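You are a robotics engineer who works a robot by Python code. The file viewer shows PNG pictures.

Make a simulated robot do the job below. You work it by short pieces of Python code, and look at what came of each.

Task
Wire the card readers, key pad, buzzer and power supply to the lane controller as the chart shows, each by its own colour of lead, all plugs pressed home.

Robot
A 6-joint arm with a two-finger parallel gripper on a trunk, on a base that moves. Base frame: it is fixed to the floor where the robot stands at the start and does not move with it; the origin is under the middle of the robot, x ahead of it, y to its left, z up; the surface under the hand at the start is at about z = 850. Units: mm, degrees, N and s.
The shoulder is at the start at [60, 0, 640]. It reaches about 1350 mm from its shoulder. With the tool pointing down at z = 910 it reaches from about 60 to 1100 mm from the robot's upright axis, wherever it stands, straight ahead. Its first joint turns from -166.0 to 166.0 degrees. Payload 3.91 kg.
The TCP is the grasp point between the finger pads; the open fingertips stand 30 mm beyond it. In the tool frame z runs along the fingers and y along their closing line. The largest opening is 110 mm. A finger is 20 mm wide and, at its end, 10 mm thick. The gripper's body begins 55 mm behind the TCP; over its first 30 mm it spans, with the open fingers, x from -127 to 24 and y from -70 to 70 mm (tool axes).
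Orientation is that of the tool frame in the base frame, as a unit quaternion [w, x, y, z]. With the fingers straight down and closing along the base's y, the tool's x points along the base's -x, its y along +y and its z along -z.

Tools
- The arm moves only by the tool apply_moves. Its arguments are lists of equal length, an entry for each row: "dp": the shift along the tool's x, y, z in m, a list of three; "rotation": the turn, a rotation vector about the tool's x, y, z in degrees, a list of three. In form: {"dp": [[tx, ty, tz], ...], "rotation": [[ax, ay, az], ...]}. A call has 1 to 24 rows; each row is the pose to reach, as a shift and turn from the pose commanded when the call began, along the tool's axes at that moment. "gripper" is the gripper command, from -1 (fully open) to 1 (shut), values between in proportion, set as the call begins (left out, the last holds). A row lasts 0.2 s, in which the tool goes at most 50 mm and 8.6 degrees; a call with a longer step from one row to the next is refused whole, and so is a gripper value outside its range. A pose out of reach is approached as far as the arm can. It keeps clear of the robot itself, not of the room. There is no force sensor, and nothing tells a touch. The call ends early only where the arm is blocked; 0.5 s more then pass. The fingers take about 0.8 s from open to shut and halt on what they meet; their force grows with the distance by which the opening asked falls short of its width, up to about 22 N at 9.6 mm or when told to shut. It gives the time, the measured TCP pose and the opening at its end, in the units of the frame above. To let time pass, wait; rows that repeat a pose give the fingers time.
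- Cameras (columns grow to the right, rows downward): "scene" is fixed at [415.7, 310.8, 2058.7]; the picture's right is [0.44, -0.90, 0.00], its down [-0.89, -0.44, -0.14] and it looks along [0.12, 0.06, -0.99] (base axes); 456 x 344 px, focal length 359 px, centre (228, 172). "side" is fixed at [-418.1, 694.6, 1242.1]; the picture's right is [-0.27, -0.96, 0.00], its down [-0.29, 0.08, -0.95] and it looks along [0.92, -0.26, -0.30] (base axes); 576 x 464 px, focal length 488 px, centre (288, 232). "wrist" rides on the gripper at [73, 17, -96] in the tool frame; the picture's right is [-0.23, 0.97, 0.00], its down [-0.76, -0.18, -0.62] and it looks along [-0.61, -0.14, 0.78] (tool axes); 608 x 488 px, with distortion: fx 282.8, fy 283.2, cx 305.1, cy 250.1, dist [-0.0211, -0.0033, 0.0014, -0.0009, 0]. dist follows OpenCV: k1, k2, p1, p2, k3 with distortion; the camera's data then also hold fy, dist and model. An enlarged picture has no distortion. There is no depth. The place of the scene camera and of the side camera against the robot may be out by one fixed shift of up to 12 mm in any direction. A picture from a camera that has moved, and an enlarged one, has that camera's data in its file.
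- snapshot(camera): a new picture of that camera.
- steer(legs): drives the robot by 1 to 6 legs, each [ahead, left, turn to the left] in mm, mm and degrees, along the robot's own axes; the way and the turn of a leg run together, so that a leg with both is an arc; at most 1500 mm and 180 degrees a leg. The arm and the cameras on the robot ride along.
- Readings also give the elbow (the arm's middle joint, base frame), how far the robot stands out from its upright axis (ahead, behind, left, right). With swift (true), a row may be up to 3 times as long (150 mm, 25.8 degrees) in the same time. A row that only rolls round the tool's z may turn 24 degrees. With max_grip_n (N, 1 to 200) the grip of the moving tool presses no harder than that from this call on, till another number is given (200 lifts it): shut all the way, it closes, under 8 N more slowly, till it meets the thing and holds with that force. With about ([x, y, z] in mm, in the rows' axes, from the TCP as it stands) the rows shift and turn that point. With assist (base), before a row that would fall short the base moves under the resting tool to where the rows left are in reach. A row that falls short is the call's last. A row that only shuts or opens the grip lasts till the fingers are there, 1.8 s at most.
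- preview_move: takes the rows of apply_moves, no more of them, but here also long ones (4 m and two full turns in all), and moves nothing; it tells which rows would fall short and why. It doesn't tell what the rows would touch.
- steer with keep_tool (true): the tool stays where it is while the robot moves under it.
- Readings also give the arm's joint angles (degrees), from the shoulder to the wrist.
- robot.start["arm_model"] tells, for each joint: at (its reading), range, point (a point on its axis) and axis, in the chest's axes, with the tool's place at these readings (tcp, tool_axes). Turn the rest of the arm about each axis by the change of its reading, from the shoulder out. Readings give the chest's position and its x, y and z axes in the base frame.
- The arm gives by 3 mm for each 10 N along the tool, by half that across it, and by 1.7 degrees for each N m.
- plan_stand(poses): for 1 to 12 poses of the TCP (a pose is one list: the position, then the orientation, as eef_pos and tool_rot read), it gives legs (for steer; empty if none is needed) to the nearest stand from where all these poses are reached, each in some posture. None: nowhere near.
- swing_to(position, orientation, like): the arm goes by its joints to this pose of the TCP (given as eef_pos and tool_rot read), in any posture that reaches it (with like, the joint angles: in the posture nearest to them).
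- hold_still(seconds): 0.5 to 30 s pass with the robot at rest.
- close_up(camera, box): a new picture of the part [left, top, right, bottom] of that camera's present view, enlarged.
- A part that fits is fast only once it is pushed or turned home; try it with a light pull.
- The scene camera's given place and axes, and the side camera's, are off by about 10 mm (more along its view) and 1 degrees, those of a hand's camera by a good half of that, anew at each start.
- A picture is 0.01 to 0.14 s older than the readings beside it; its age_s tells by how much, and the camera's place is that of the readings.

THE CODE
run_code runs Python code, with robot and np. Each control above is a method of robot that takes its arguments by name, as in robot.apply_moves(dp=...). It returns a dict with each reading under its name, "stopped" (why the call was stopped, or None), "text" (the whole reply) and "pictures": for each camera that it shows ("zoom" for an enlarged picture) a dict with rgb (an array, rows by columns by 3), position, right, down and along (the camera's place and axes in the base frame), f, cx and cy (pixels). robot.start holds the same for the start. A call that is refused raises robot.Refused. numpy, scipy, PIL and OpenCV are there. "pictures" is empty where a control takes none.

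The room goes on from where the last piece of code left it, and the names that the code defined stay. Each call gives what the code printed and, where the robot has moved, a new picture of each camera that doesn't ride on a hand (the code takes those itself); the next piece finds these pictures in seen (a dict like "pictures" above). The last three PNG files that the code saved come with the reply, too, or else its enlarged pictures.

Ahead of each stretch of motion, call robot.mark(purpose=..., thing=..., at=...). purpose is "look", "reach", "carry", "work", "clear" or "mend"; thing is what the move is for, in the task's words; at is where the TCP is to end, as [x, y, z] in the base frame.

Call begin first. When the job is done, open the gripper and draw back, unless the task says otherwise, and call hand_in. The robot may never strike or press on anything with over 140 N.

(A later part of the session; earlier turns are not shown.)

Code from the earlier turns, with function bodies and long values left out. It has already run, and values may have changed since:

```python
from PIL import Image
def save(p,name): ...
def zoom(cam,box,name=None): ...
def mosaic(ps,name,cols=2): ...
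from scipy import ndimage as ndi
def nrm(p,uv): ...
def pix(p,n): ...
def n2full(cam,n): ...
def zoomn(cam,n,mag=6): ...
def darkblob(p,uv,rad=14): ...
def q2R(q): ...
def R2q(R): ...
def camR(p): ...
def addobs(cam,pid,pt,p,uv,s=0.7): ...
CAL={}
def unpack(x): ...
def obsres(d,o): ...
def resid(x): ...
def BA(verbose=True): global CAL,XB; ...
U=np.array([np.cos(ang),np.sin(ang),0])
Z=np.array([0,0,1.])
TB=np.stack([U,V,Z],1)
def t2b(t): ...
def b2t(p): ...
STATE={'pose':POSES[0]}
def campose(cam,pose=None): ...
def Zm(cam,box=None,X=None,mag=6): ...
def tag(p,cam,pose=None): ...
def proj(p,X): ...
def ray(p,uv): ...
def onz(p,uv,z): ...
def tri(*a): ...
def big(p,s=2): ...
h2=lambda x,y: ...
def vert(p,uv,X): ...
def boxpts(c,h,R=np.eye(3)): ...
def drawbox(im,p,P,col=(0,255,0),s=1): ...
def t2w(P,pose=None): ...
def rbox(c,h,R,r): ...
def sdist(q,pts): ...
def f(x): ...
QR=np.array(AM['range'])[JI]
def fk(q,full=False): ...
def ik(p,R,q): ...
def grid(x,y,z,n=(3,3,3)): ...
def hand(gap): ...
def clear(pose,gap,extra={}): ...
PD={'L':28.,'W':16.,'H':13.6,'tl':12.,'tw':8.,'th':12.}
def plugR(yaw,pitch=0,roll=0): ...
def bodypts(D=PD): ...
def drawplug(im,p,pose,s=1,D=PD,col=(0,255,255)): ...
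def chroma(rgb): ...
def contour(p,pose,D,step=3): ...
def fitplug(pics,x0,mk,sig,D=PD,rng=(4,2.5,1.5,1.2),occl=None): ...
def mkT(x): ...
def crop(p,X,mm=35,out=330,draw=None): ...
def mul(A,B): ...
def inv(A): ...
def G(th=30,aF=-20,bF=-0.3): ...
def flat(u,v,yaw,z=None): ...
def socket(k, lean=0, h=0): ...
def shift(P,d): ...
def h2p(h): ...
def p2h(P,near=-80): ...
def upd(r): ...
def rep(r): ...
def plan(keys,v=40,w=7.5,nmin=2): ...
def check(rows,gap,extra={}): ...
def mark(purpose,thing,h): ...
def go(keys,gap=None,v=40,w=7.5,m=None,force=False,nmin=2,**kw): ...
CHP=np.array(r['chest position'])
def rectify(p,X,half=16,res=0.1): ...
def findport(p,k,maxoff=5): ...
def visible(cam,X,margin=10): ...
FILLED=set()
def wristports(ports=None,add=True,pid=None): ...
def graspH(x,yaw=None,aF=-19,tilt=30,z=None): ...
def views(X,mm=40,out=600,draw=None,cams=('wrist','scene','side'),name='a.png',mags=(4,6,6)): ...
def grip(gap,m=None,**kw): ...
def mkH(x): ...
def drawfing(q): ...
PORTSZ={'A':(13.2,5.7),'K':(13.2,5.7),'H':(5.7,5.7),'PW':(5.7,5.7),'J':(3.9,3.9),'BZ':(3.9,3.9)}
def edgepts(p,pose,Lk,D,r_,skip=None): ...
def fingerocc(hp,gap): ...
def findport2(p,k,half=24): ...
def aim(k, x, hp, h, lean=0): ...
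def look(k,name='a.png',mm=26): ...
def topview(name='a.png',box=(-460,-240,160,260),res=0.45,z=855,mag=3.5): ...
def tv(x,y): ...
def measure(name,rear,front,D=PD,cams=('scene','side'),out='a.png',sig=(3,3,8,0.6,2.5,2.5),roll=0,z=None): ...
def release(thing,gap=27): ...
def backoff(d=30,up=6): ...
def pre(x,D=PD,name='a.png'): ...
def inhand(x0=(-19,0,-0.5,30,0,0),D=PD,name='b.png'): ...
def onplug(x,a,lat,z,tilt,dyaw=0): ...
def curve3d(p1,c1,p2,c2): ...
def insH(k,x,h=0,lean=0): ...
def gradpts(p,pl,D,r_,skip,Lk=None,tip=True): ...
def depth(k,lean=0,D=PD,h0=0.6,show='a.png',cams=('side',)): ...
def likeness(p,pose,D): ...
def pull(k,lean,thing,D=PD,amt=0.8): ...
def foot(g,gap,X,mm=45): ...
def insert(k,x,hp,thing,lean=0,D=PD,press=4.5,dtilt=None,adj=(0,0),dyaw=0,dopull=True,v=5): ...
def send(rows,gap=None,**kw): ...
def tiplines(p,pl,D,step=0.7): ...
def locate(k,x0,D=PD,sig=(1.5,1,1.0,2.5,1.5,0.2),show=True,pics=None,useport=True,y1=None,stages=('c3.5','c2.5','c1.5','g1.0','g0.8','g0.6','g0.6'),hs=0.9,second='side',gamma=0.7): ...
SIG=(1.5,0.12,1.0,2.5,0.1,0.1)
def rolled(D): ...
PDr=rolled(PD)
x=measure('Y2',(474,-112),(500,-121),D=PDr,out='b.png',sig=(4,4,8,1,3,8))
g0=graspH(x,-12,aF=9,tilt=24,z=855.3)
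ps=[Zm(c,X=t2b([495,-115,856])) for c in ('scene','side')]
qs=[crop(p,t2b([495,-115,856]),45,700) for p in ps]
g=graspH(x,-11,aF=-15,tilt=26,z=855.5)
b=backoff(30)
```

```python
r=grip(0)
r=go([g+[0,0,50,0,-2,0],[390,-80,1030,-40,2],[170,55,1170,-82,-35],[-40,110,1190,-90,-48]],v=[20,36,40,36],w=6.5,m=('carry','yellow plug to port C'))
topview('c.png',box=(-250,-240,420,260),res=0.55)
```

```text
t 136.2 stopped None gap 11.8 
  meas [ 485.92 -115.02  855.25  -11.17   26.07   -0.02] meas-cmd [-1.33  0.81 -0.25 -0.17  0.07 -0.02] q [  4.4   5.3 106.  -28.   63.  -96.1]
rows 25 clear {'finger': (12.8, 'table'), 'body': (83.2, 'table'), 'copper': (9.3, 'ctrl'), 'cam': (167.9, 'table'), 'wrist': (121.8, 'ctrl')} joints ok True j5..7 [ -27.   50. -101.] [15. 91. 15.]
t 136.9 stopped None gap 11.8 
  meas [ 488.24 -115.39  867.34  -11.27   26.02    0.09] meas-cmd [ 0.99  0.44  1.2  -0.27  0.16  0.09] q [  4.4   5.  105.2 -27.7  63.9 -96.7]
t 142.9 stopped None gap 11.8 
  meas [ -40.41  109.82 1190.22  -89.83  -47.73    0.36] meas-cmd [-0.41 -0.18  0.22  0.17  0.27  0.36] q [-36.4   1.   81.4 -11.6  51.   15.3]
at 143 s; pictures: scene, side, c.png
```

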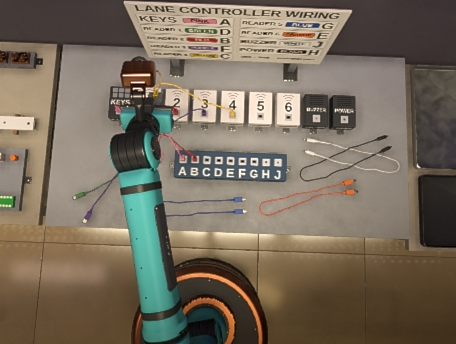

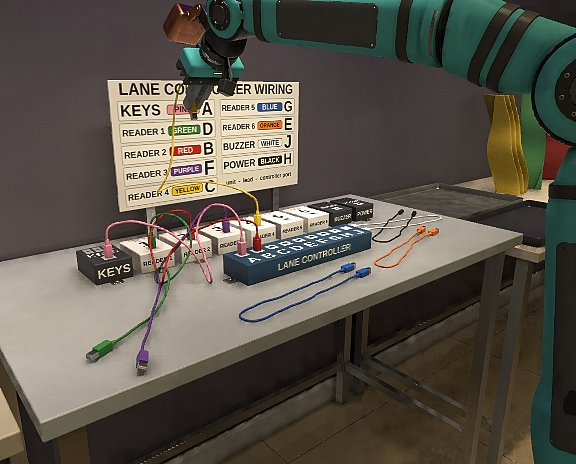

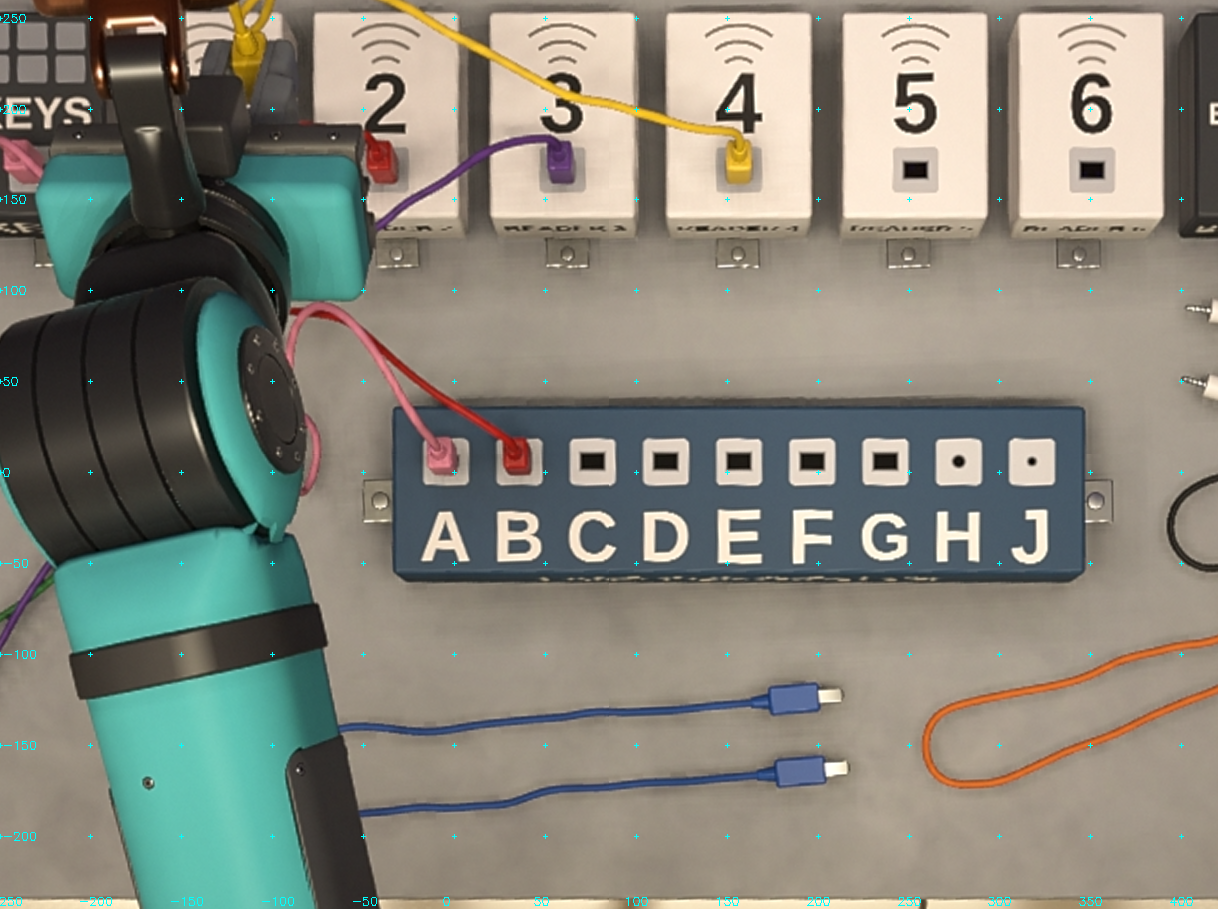

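```python
print(b2t(CHP))
x=inhand((-15,0,-1.3,25.5,0,0),D=PDr); INH=np.array([x[0],0,-1.3,25.5,0,0])
for du in (0,120,200,240):
    o=[]
    for k,l in (('C',-90),('D',-90),('F',-90),('E',0),('6',0),('G',-90)):
        for hh in (22,-4):
            P=shift(mul(socket(k,l,hh),inv(mkH(INH if l else [-19,0,0,30,0,0]))),[-du,0,0]); q=ik(*P,np.array([-20,-10,120,-10,20,10.]) if l else np.array([-20,10,100,50,90,-110.])); o.append((k,int(q[3]),int(q[4])))
    print(du,o)
```

```text
[  80.955 -646.     638.6  ]
inhand [-15.55   0.93  -1.34  25.48   0.3    9.12] [45] 0.46
0 [('C', -140, 0), ('C', 5, -3), ('D', -85, -4), ('D', -51, -5), ('F', -90, -13), ('F', -77, -13), ('E', 53, 98), ('E', 53, 96), ('6', 53, 110), ('6', 52, 109), ('G', 87, 17), ('G', -82, -17)]
120 [('C', -88, 14), ('C', 79, -14), ('D', -90, 9), ('D', 72, -10), ('F', -118, 0), ('F', 10, -3), ('E', 57, 90), ('E', 57, 88), ('6', 54, 102), ('6', 54, 101), ('G', -85, -4), ('G', -49, -5)]
200 [('C', -86, 22), ('C', -93, 22), ('D', -87, 18), ('D', -96, 18), ('F', -90, 10), ('F', 72, -10), ('E', 59, 84), ('E', 59, 83), ('6', 56, 97), ('6', 55, 96), ('G', -92, 5), ('G', 58, -6)]
240 [('C', -85, 26), ('C', -91, 26), ('D', -86, 22), ('D', -93, 22), ('F', -88, 14), ('F', 79, -14), ('E', 60, 81), ('E', 61, 80), ('6', 56, 95), ('6', 56, 94), ('G', -90, 10), ('G', 73, -10)]
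at 143 s; pictures: b.png
```

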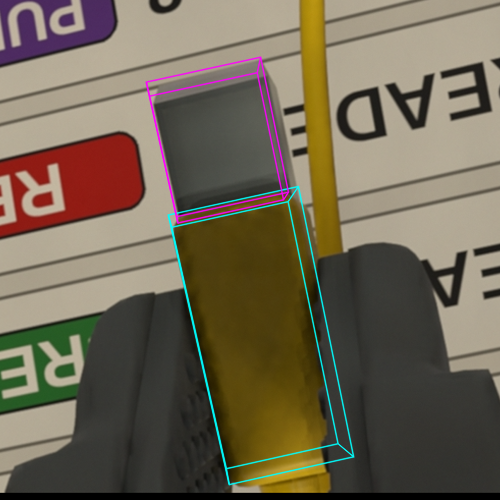

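```python
d=260*U; before=STATE['cmd']
mark('carry','yellow plug to port C',p2h(before))
r=robot.steer(legs=[[float(d[0]),float(d[1]),0]],keep_tool=True); upd(r); print(r['text'])
CHP=np.array(r['chest position']); CHR=np.array(r['chest axes']).T
print(p2h(STATE['pose'])-p2h(before), fk(STATE['q'])[0]-STATE['pose'][0])
pid=wristports(add=False)
W=tag(robot.snapshot(camera='wrist')['pictures']['wrist'],'wrist'); save(W,'a.png')
```

```text
t: 148.7
eef_pos: [591.4, 598.5, 1209.6]
tool_rot: [0.397, -0.195, 0.893, 0.084]
finger_gap: 11.7
joint angles: [-57.8, 11.2, 0.0, 69.1, -28.2, 60.2, 38.7]
elbow: [168.6, 81.1, 1215.3]
robot x, y, heading: [18.1, -56.1, 0.1]
stands out: [630.0, 305.0, 712.0, 305.0]
chest position: [84.3, -53.1, 640.1]
chest axes: [[1.0, 0.0014, -0.0026], [-0.0014, 1.0, -0.0026], [0.0026, 0.0026, 1.0]]
[-3.676 -1.268 -0.521  0.223  0.124  0.41 ] [ 1.183 -0.835  2.159]
at 149 s; pictures: scene, side, a.png
```

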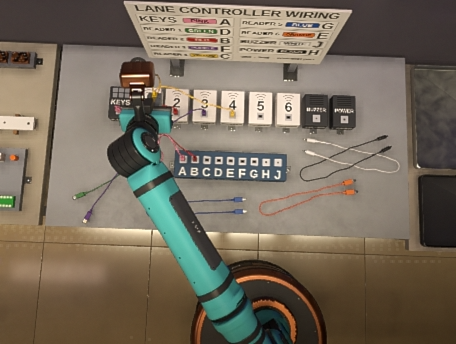

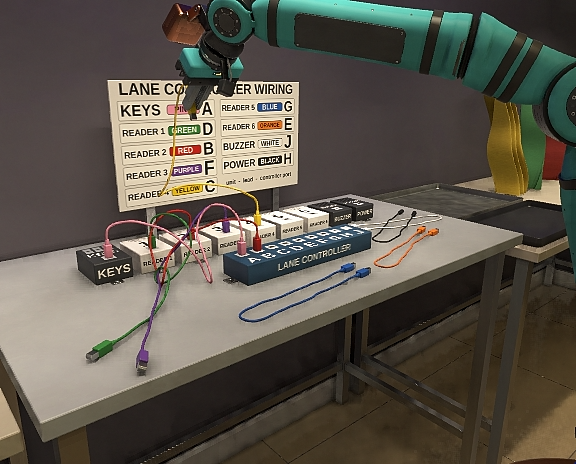

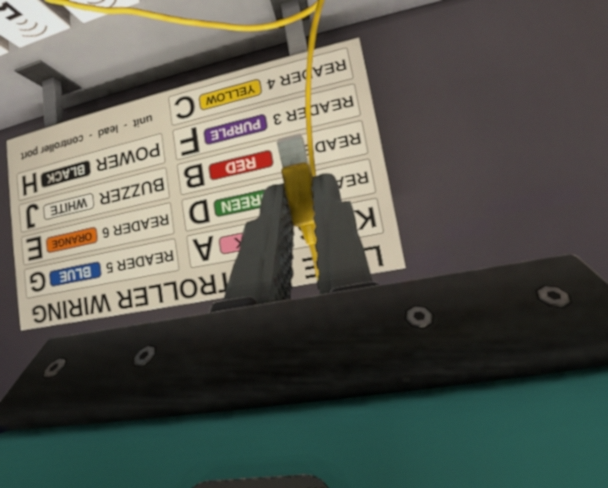

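```python
STATE['cmd']=(STATE['pose'][0].copy(),before[1])
INH=np.array([-15.5,0,-1.3,25.5,0,0]); h=insH('C',INH,25,-90)
r=go([[40,30,1075,-90,-58],h+[0,-2,25,0,1,0],h],v=[36,28,12],w=6.5,m=('carry','yellow plug to port C'))
topview('c.png',box=(-250,-240,420,260),res=0.55)
INH2,hp=locate('C',INH,D=PDr,sig=SIG,hs=2.5)
```

```text
rows 13 clear {'finger': (31.5, 'ctrl'), 'body': (61.2, 'ctrl'), 'copper': (153.3, 'ctrl'), 'cam': (60.8, 'table'), 'wrist': (118.8, 'table')} joints ok True j5..7 [-85.  28.  41.] [-30.  57.  98.]
t 151.7 stopped None gap 11.7 
  meas [ 81.35   0.26 936.19 -89.63 -63.87   0.32] meas-cmd [ 3.33 -0.99  1.65  0.37  0.63  0.32] q [-55.2  -5.3 120.8 -82.5  27.7  96. ]
port in wrist [15.94  1.77 14.33 10.61]
n [46, 40] inhand [-15.29   0.15  -1.52  26.28   0.07  -0.  ] true-cmd [-24.03 -34.23  13.2   -0.4    5.38  -0.48] dil [ 0.02  0.1   0.29  0.07 -0.05  0.04 -0.43  0.  ]
tip-socket [-23.97 -36.71  25.62] axis lean uv deg [-0.18 -4.59] b dir -89.96
at 152 s; pictures: scene, side, c.png, a.png
```

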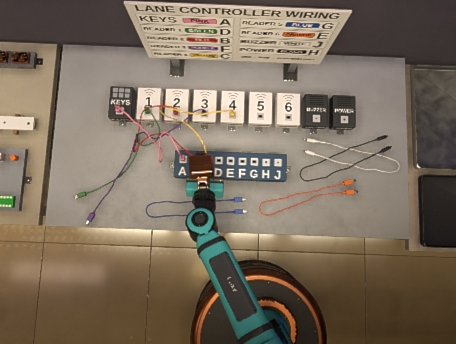

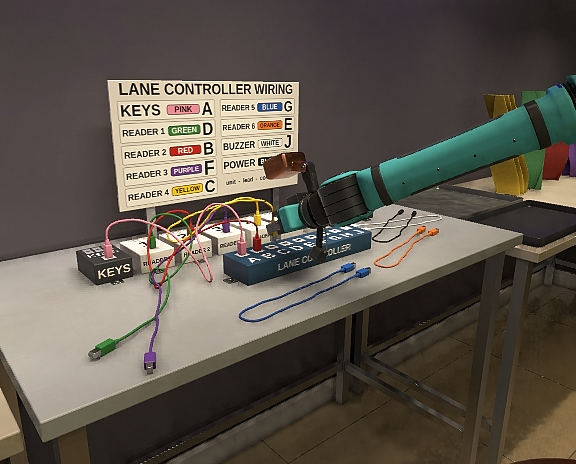

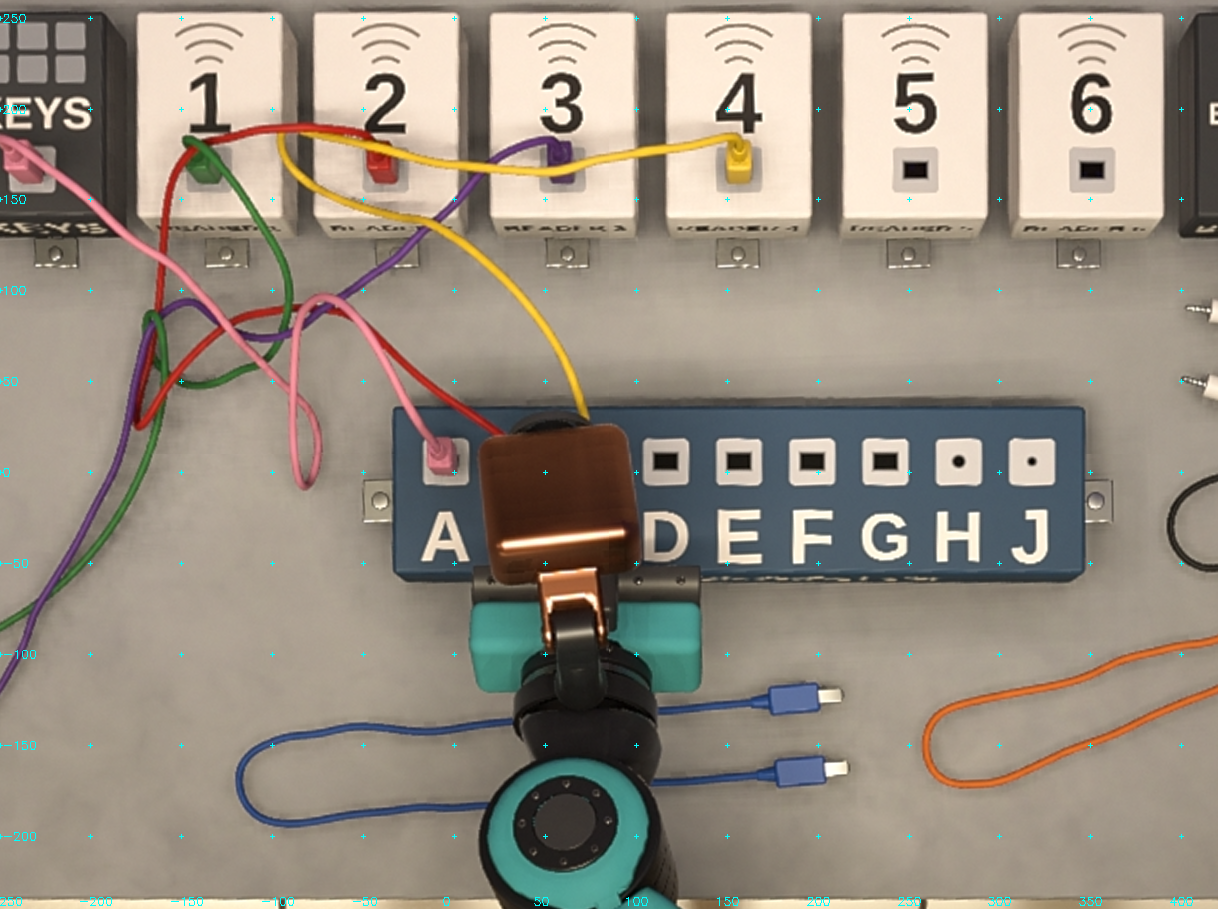

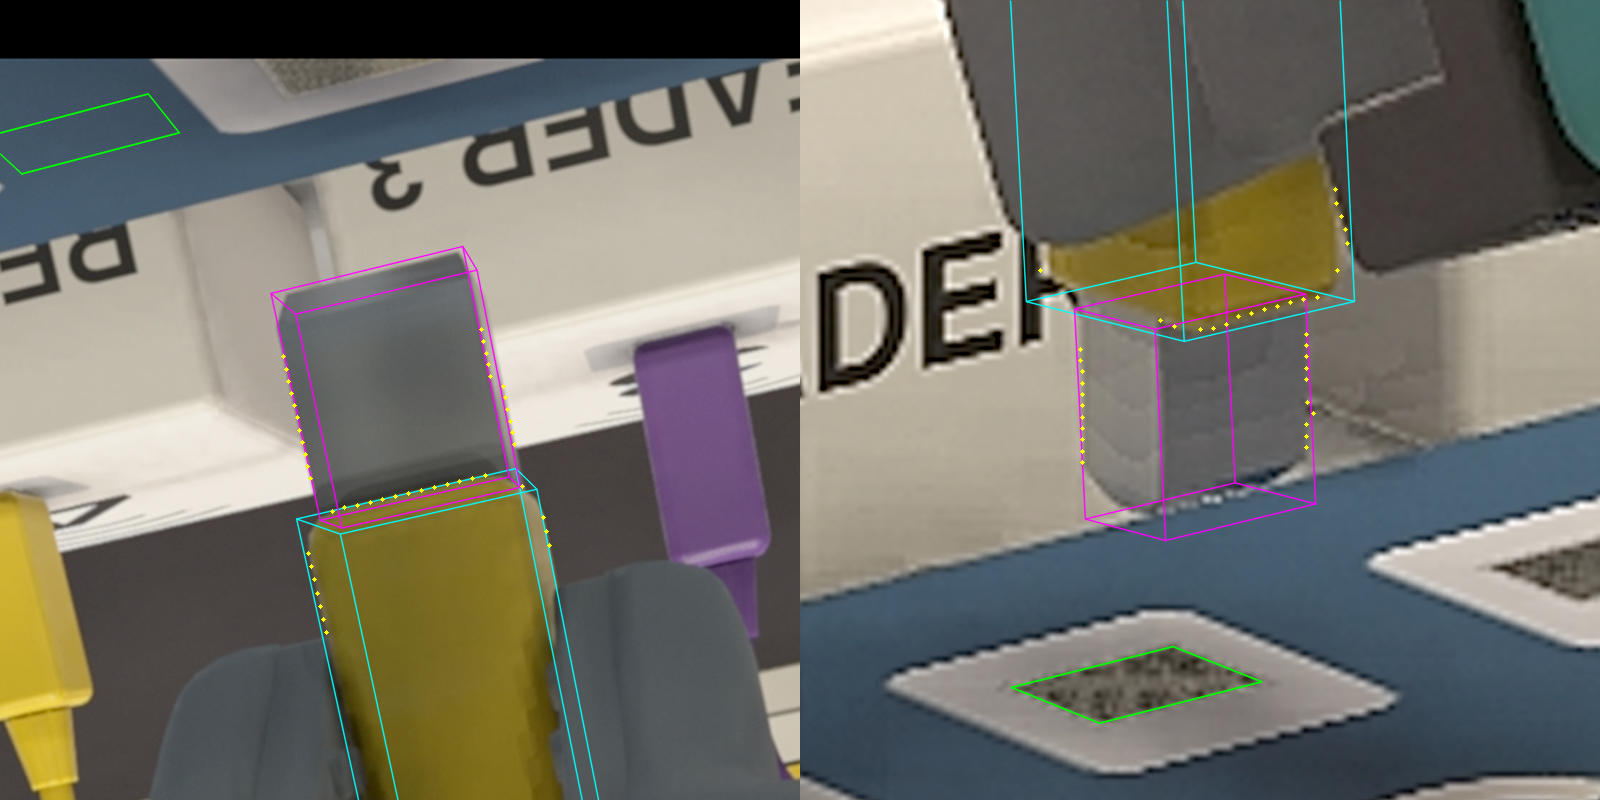

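```python
STATE['cmd']=shift(STATE['cmd'],TB.T@(before[0]-np.array([591.4,598.5,1209.6])))
def findport2(p,k,half=26):
    X=CAL['P'][k]; im,uu,vv=rectify(p,X,half,0.1); g=ndi.gaussian_filter(im.astype(float).mean(2),1.0)
    a,b=PORTSZ.get(k,(13.0,9.0)); dcam=TB.T@(campose(p['cam'],p['pose'])[0]-X); dcam=dcam[:2]/np.linalg.norm(dcam[:2])
    inner=ndi.uniform_filter(g,(int(b*7),int(a*7))); sm=ndi.uniform_filter(g,25); du,dv=int(a*5+28),int(b*5+28)
    outer=np.minimum.reduce([np.roll(sm,s,ax) for s,ax in ((du,1),(-du,1),(dv,0),(-dv,0))])
    al=uu*dcam[0]+vv*dcam[1]; la=-uu*dcam[1]+vv*dcam[0]
    sc=(outer-inner)/(inner+25)*((abs(al)<13)&(abs(la)<5)); j=list(np.unravel_index(np.argmax(sc),sc.shape)); j=[float(j[0]),float(j[1])]
    lg=np.log(g+15); sz=[0,0]
    for it in range(3):
        for ax,(L,Wd) in enumerate(((b,a),(a,b))):
            c=int(round(j[1-ax])); w=max(3,int(Wd*10*(0.3 if a>8 else 0.12)))
            pr=lg[:,c-w:c+w+1].mean(1) if ax==0 else lg[c-w:c+w+1].mean(0)
            d=ndi.gaussian_filter1d(np.gradient(pr),1.0); idx=np.arange(len(d)); es=[]
            for sg in (-1,1):
                m=abs(idx-(j[ax]+sg*L*5))<(22 if it==0 else 12); e=np.argmax(sg*d*m); mm=abs(idx-e)<=6; ww=np.maximum(sg*d,0)*mm; es.append((ww*idx).sum()/ww.sum())
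            j[ax]=np.mean(es); sz[ax]=(es[1]-es[0])/10
    return np.array([-half+j[1]/10,half-j[0]/10,sz[1],sz[0]]),im
INH2,hp=locate('C',INH,D=PDr,sig=SIG,hs=1.5)
```

```text
port in wrist [ 0.87  2.97 12.93  9.09]
n [47, 43] inhand [-15.52   0.14  -1.33  24.59   0.09  -0.  ] true-cmd [-0.83 -2.72 -0.01  0.01  0.08 -0.01] dil [ 0.02  0.04  0.18  0.05 -0.02  0.29 -0.41  0.  ]
tip-socket [ 3.15 -2.01 12.46] axis lean uv deg [ 0.09 -0.98] b dir -89.98
at 152 s; pictures: a.png
```

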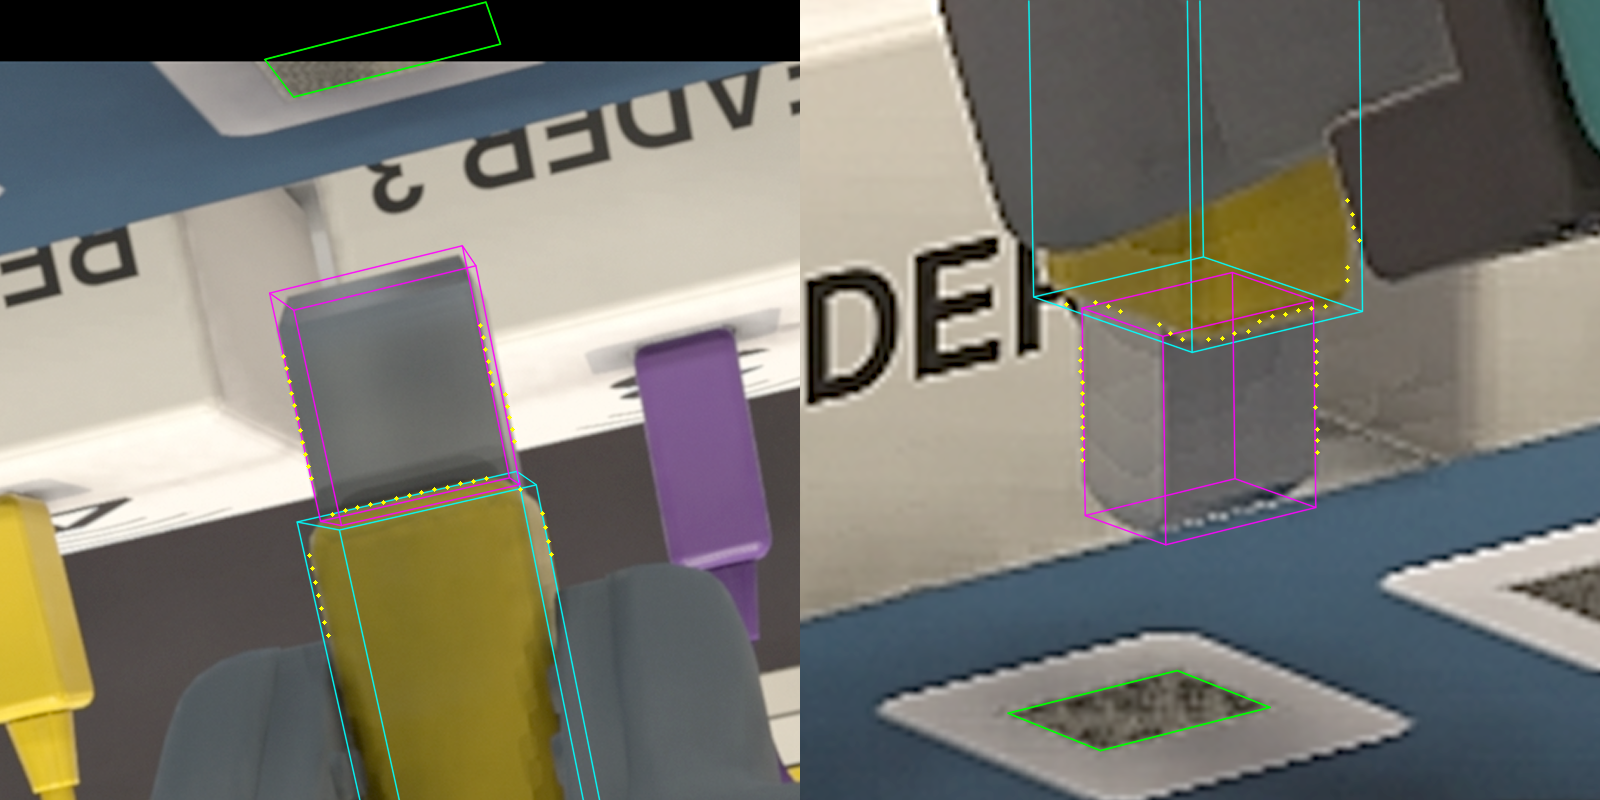

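```python
d=insert('C',INH2,hp,'yellow plug into port C',lean=-90,D=PDr,dtilt=-0.6,press=6,dopull=False); print(d)
```

```text
dtilt -0.6 k0 [ 78.68   4.18 909.56 -90.   -65.1    0.  ]
rows 9 clear {'finger': (0.5, 'ctrl'), 'body': (33.0, 'ctrl'), 'copper': (122.0, 'ctrl'), 'cam': (28.0, 'table'), 'wrist': (85.9, 'table')} joints ok True j5..7 [-93.  27.  99.] [-86.  28. 108.]
t 153.8 stopped None gap 11.7 
  meas [ 77.84   0.51 911.19 -89.8  -65.56   0.3 ] meas-cmd [-0.83 -3.67  7.62  0.2  -0.46  0.3 ] q [-55.6  -3.9 123.  -92.3  28.2 106.5]
C gap,du,dv,tilts [-0.05 -0.1   0.01  0.67 -0.33  0.06] n [20]
[-0.051 -0.098  0.012  0.667 -0.334  0.062]
at 154 s; pictures: scene, side, b.png
```

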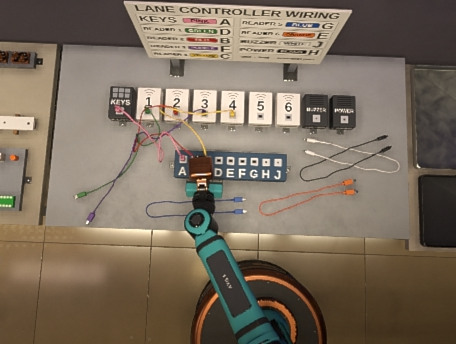

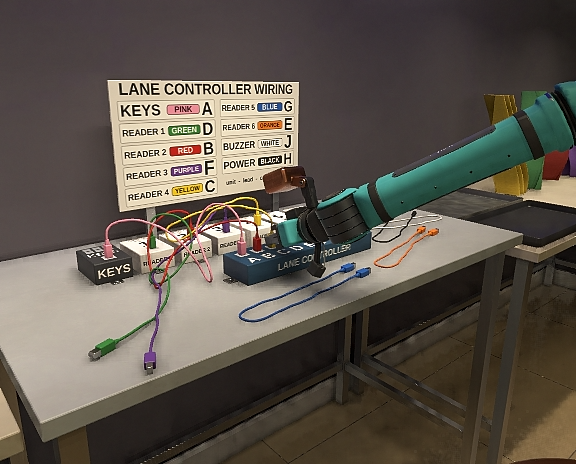

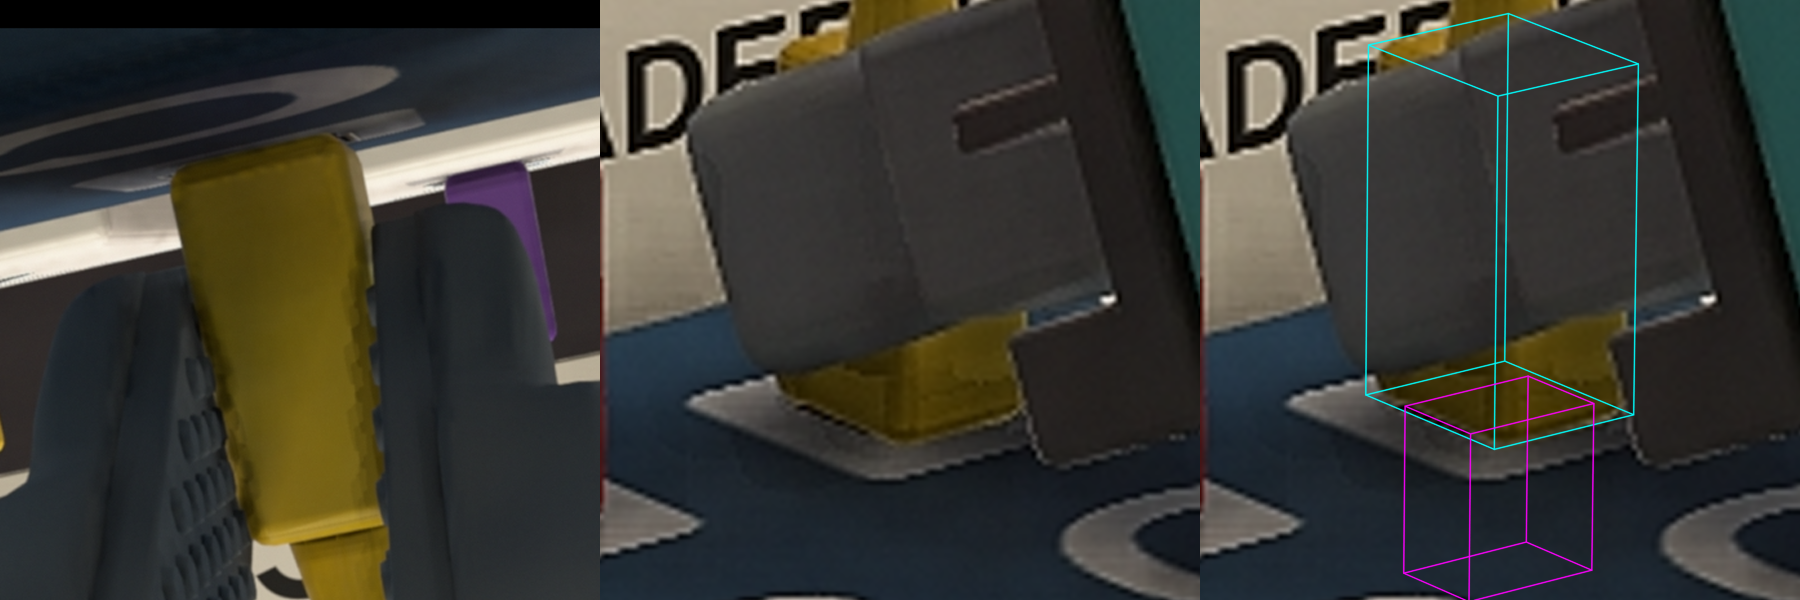

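```python
d=pull('C',-90,'yellow plug',PDr); print(d)
```

```text
rows 4 clear {'finger': (1.7, 'ctrl'), 'body': (33.9, 'ctrl'), 'copper': (123.3, 'ctrl'), 'cam': (29.3, 'table'), 'wrist': (87.1, 'table')} joints ok True j5..7 [-93.  28. 106.] [-92.  28. 107.]
t 154.8 stopped None gap 11.7 
  meas [ 77.78   0.83 911.22 -89.65 -64.79   0.52] meas-cmd [-0.9  -3.35  0.86  0.35  0.31  0.52] q [-55.5  -3.9 122.7 -90.   28.  104.2]
C gap,du,dv,tilts [-0.13 -0.28  0.03  0.11 -0.36  0.07] n [24]
[-0.13  -0.276  0.034  0.107 -0.362  0.069]
at 155 s; pictures: scene, side, a.png
```

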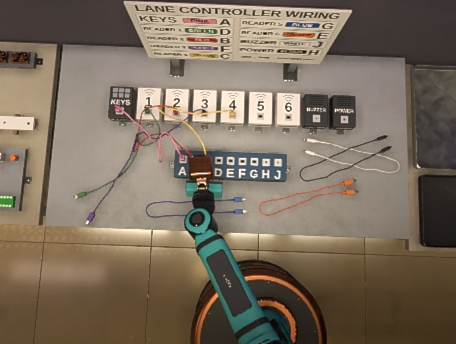

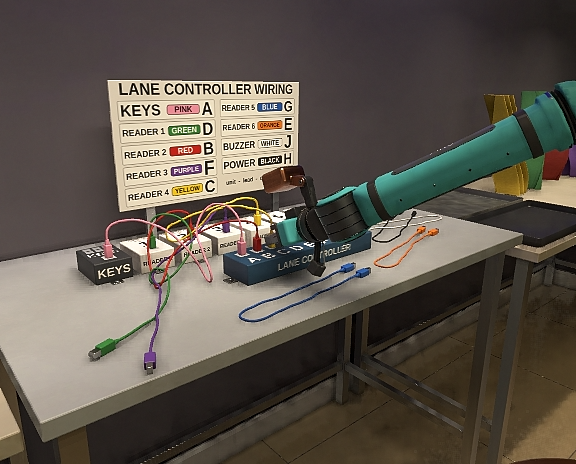

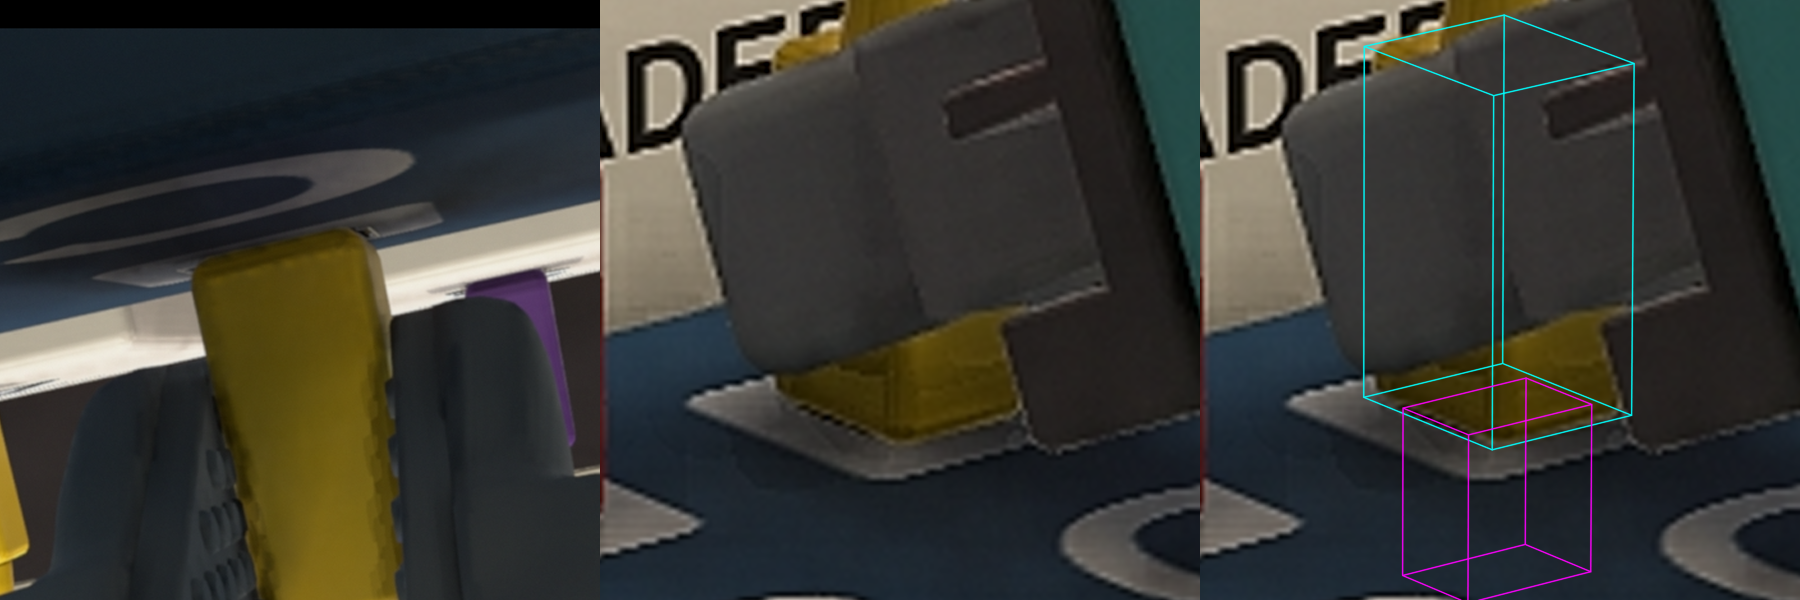

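```python
FILLED.add('C')
topview('a.png',(-460,-240,200,260),0.45)
p=Zm('side',box=[60,170,300,400]); Image.fromarray(p['rgb']).save('b.png')
```

```text
at 155 s; pictures: a.png, b.png
```

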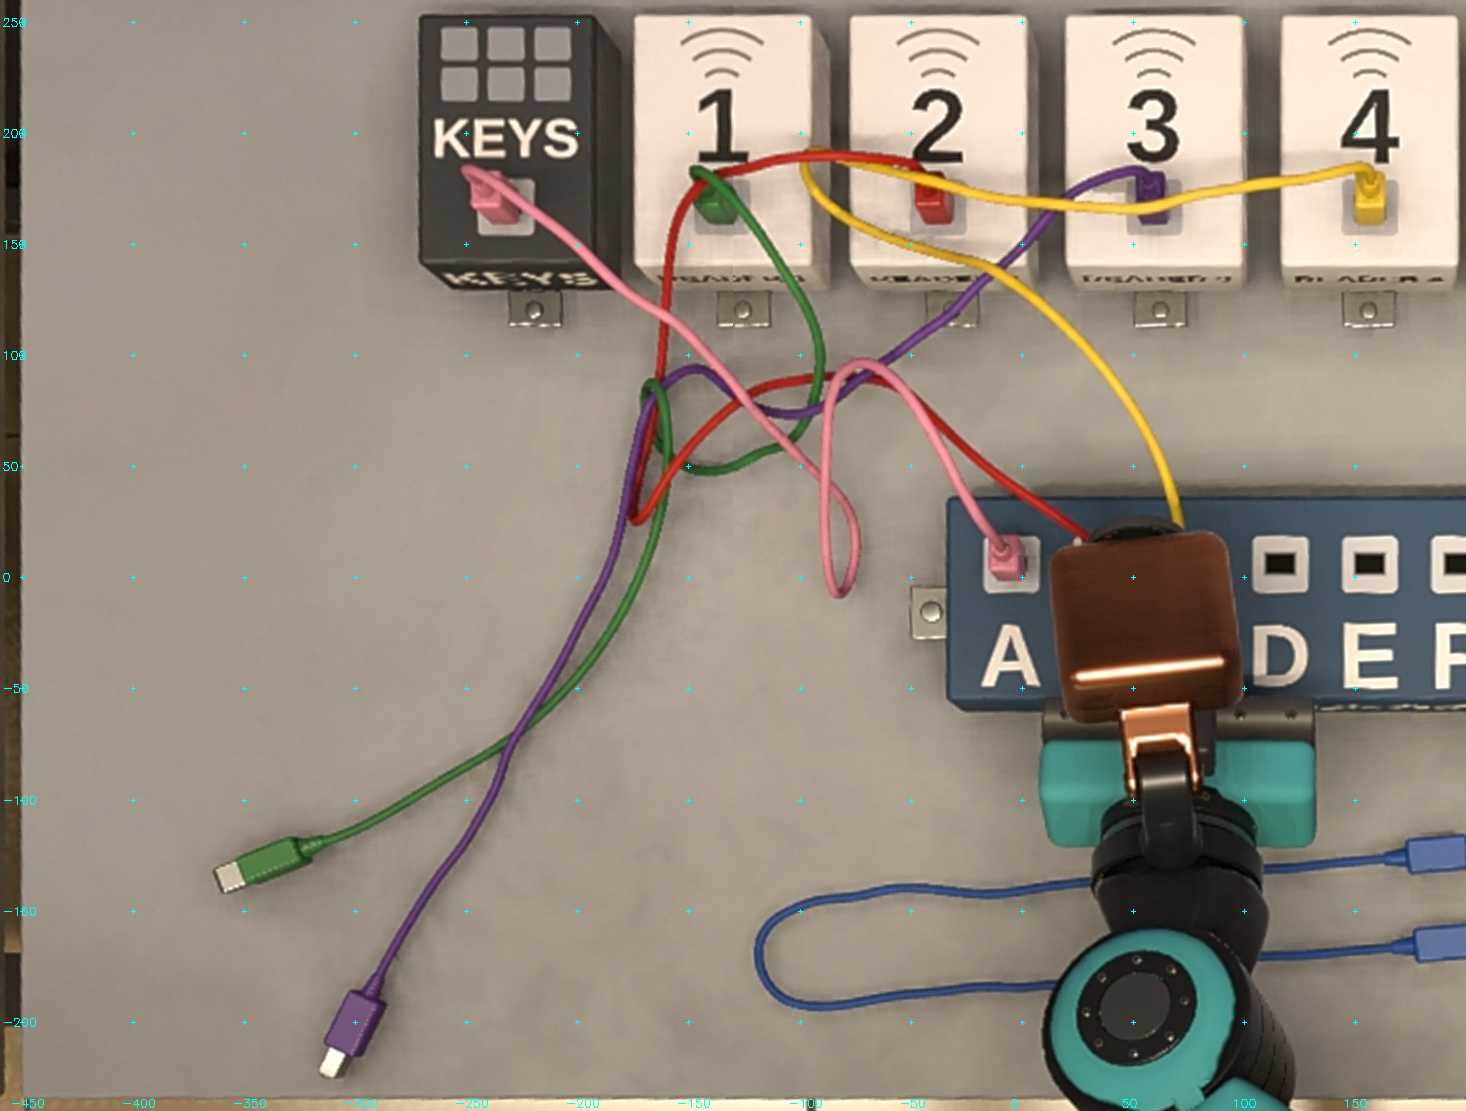

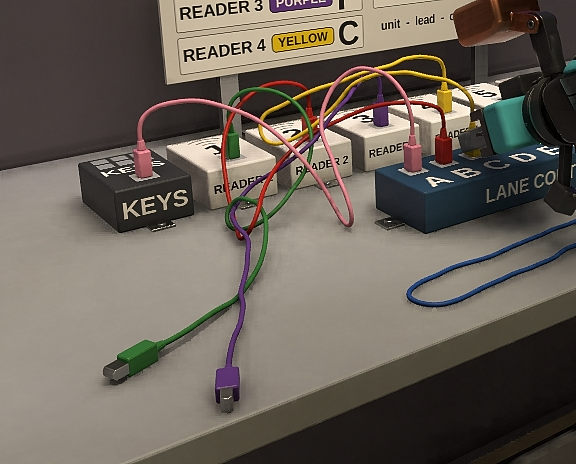

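```python
STATE['col']='green'
xg=measure('G1',(-323,-121),(-348,-131),D=PDr,out='a.png')
STATE['col']='purple'
xp=measure('P1',(-293,-188),(-304,-213),D=PD,out='b.png')
print(p2h(STATE['cmd'],-90), STATE['q'], QR)
```

```text
G1 [-347.78 -131.67 -159.11  856.58    0.57   -2.96] [51, 58] 0.22
P1 [-305.65 -212.86 -116.08  855.79   -0.4    -0.39] [63, 50] 0.4
[ 78.676   4.182 910.364 -90.    -65.1     0.   ] [-55.5  -3.9 122.7 -90.   28.  104.2] [[-164.  164.]
 [ -84.  118.]
 [   2.  147.]
 [-164.  164.]
 [-115.  115.]
 [-172.  172.]]
at 155 s; pictures: a.png, b.png
```

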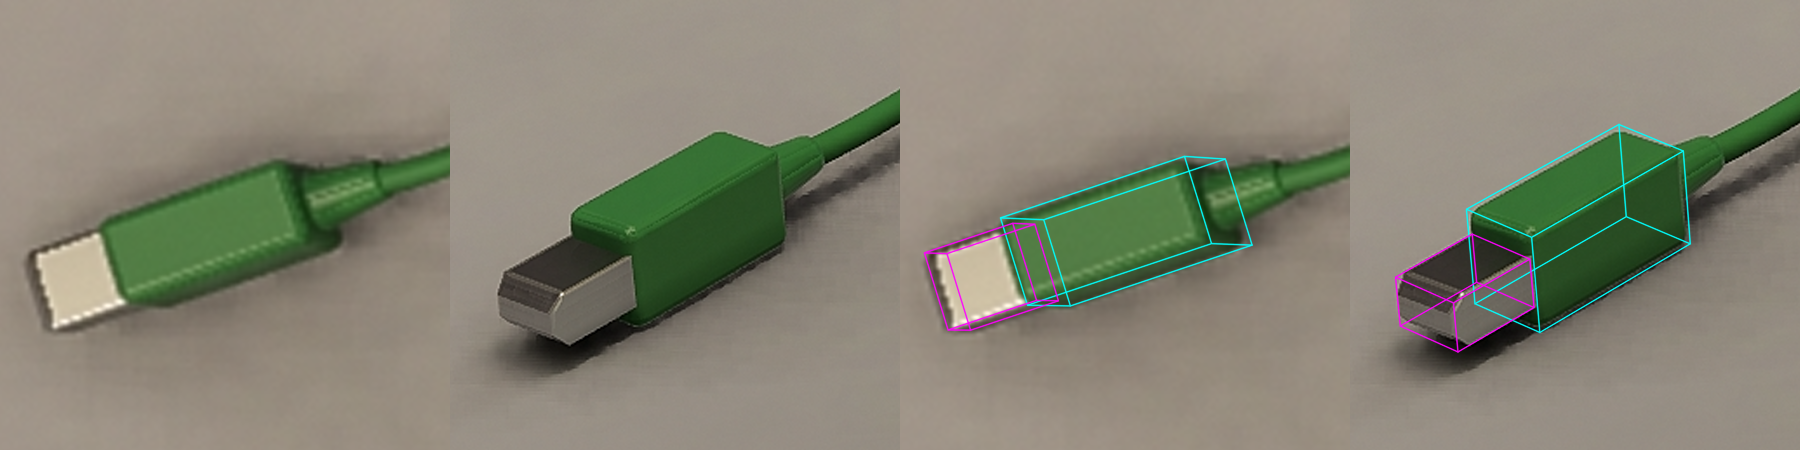

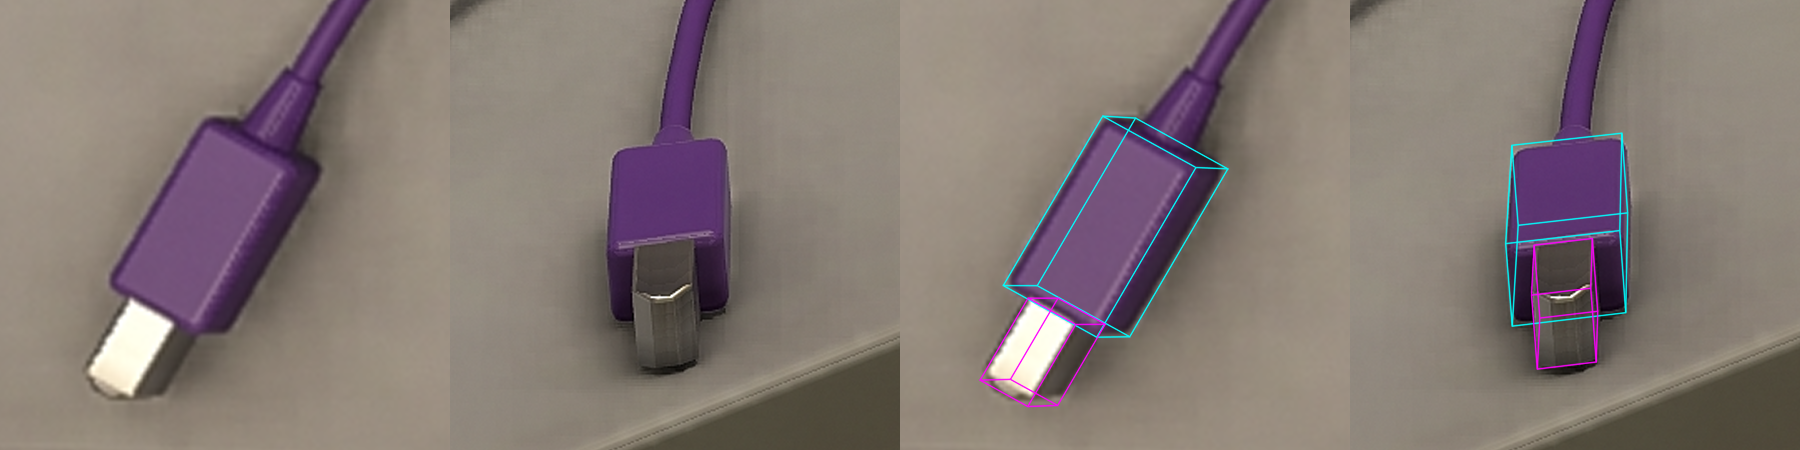

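```python
def dry(keys,gap,v=40,w=7.5,every=2):
    rows=plan(keys,v,w); q=STATE['q'].copy()
    for i,P in enumerate(rows):
        q=ik(*P,q)
        if i%every==0 or i==len(rows)-1: print(i,np.round(p2h(P,-90)),np.round(q),min(clear(P,gap).items(),key=lambda t:t[1][0]))
OFF=np.array([-0.8,-2.5,0,0,0,0])
g=graspH(xg,aF=-15,tilt=26,z=855.8)-OFF
keys=[backoff(32,8),[20,-95,965,-105,-42,0],[-220,-130,940,-145,10,0],g+[0,0,24,0,0,0]]
dry(keys,32)
```

```text
0 [ 79. -13. 924. -90. -65.   0.] [-56.  -6. 124. -88.  28. 103.] ('finger', (20.6, 'ctrl'))
2 [ 59. -67. 955. -95. -57.   0.] [-62.  -9. 119. -62.  40.  83.] ('finger', (53.4, 'ctrl'))
4 [  27.  -92.  965. -103.  -44.    0.] [-66.  -6. 111. -45.  55.  75.] ('finger', (71.7, 'ctrl'))
6 [ -14. -106.  964. -112.  -32.    0.] [-68.  -1. 103. -32.  67.  75.] ('finger', (79.1, 'ctrl'))
8 [ -63. -117.  961. -121.  -20.    0.] [-69.   4.  95. -20.  76.  79.] ('finger', (91.4, 'ctrl'))
10 [-119. -124.  955. -130.   -9.    0.] [-69.   9.  89.  -9.  81.  85.] ('finger', (104.6, 'table'))
12 [-180. -129.  947. -139.    3.    0.] [-69.  13.  84.   3.  83.  93.] ('finger', (97.2, 'table'))
14 [-247. -130.  931. -149.   14.    0.] [-69.  17.  81.  14.  79. 101.] ('finger', (79.8, 'table'))
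16 [-317. -125.  890. -157.   24.    0.] [-70.  20.  82.  24.  70. 106.] ('finger', (36.5, 'table'))
17 [-333. -124.  880. -159.   26.    0.] [-70.  21.  82.  25.  67. 107.] ('finger', (26.4, 'table'))
at 155 s; pictures: none, as the robot has not moved
```

```python
release('yellow plug',27)
STATE['col']='green'
r=go(keys,gap=30,v=[25,45,45,40],w=8,m=('reach','green plug'))
y=pre(xg,PDr,'a.png')
d=depth('C',-90,PDr,show=None)
X=CAL['P']['B']+10*Z; mosaic([crop(Zm('side',X=X),X,60,800)],'b.png',1)
```

```text
t 155.3 stopped None gap 27.1 
  meas [ 76.62   2.32 911.54 -89.37 -64.61   0.79] meas-cmd [-2.05 -1.86  1.17  0.63  0.49  0.79] q [-55.6  -3.9 122.5 -89.5  28.  103.6]
rows 18 clear {'finger': (15.6, 'ctrl'), 'body': (51.1, 'ctrl'), 'copper': (43.5, 'table'), 'cam': (43.2, 'table'), 'wrist': (101.0, 'table')} joints ok True j5..7 [-90.  28.  75.] [ 25.  83. 107.]
t 159.4 stopped None gap 30.1 
  meas [-334.41 -128.83  878.66 -159.33   25.64    0.56] meas-cmd [-1.45 -5.01 -1.14 -0.22 -0.36  0.56] q [-70.6  21.1  82.3  25.2  67.3 107.3]
plug [-347.07 -129.19 -158.07  856.58    0.72    0.61] [59] aF -15.08 lateral 0.29 dyaw -1.0
C gap,du,dv,tilts [0.6 0.  0.  0.  0.  0. ] n [0]
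at 159 s; pictures: scene, side, a.png, b.png
```

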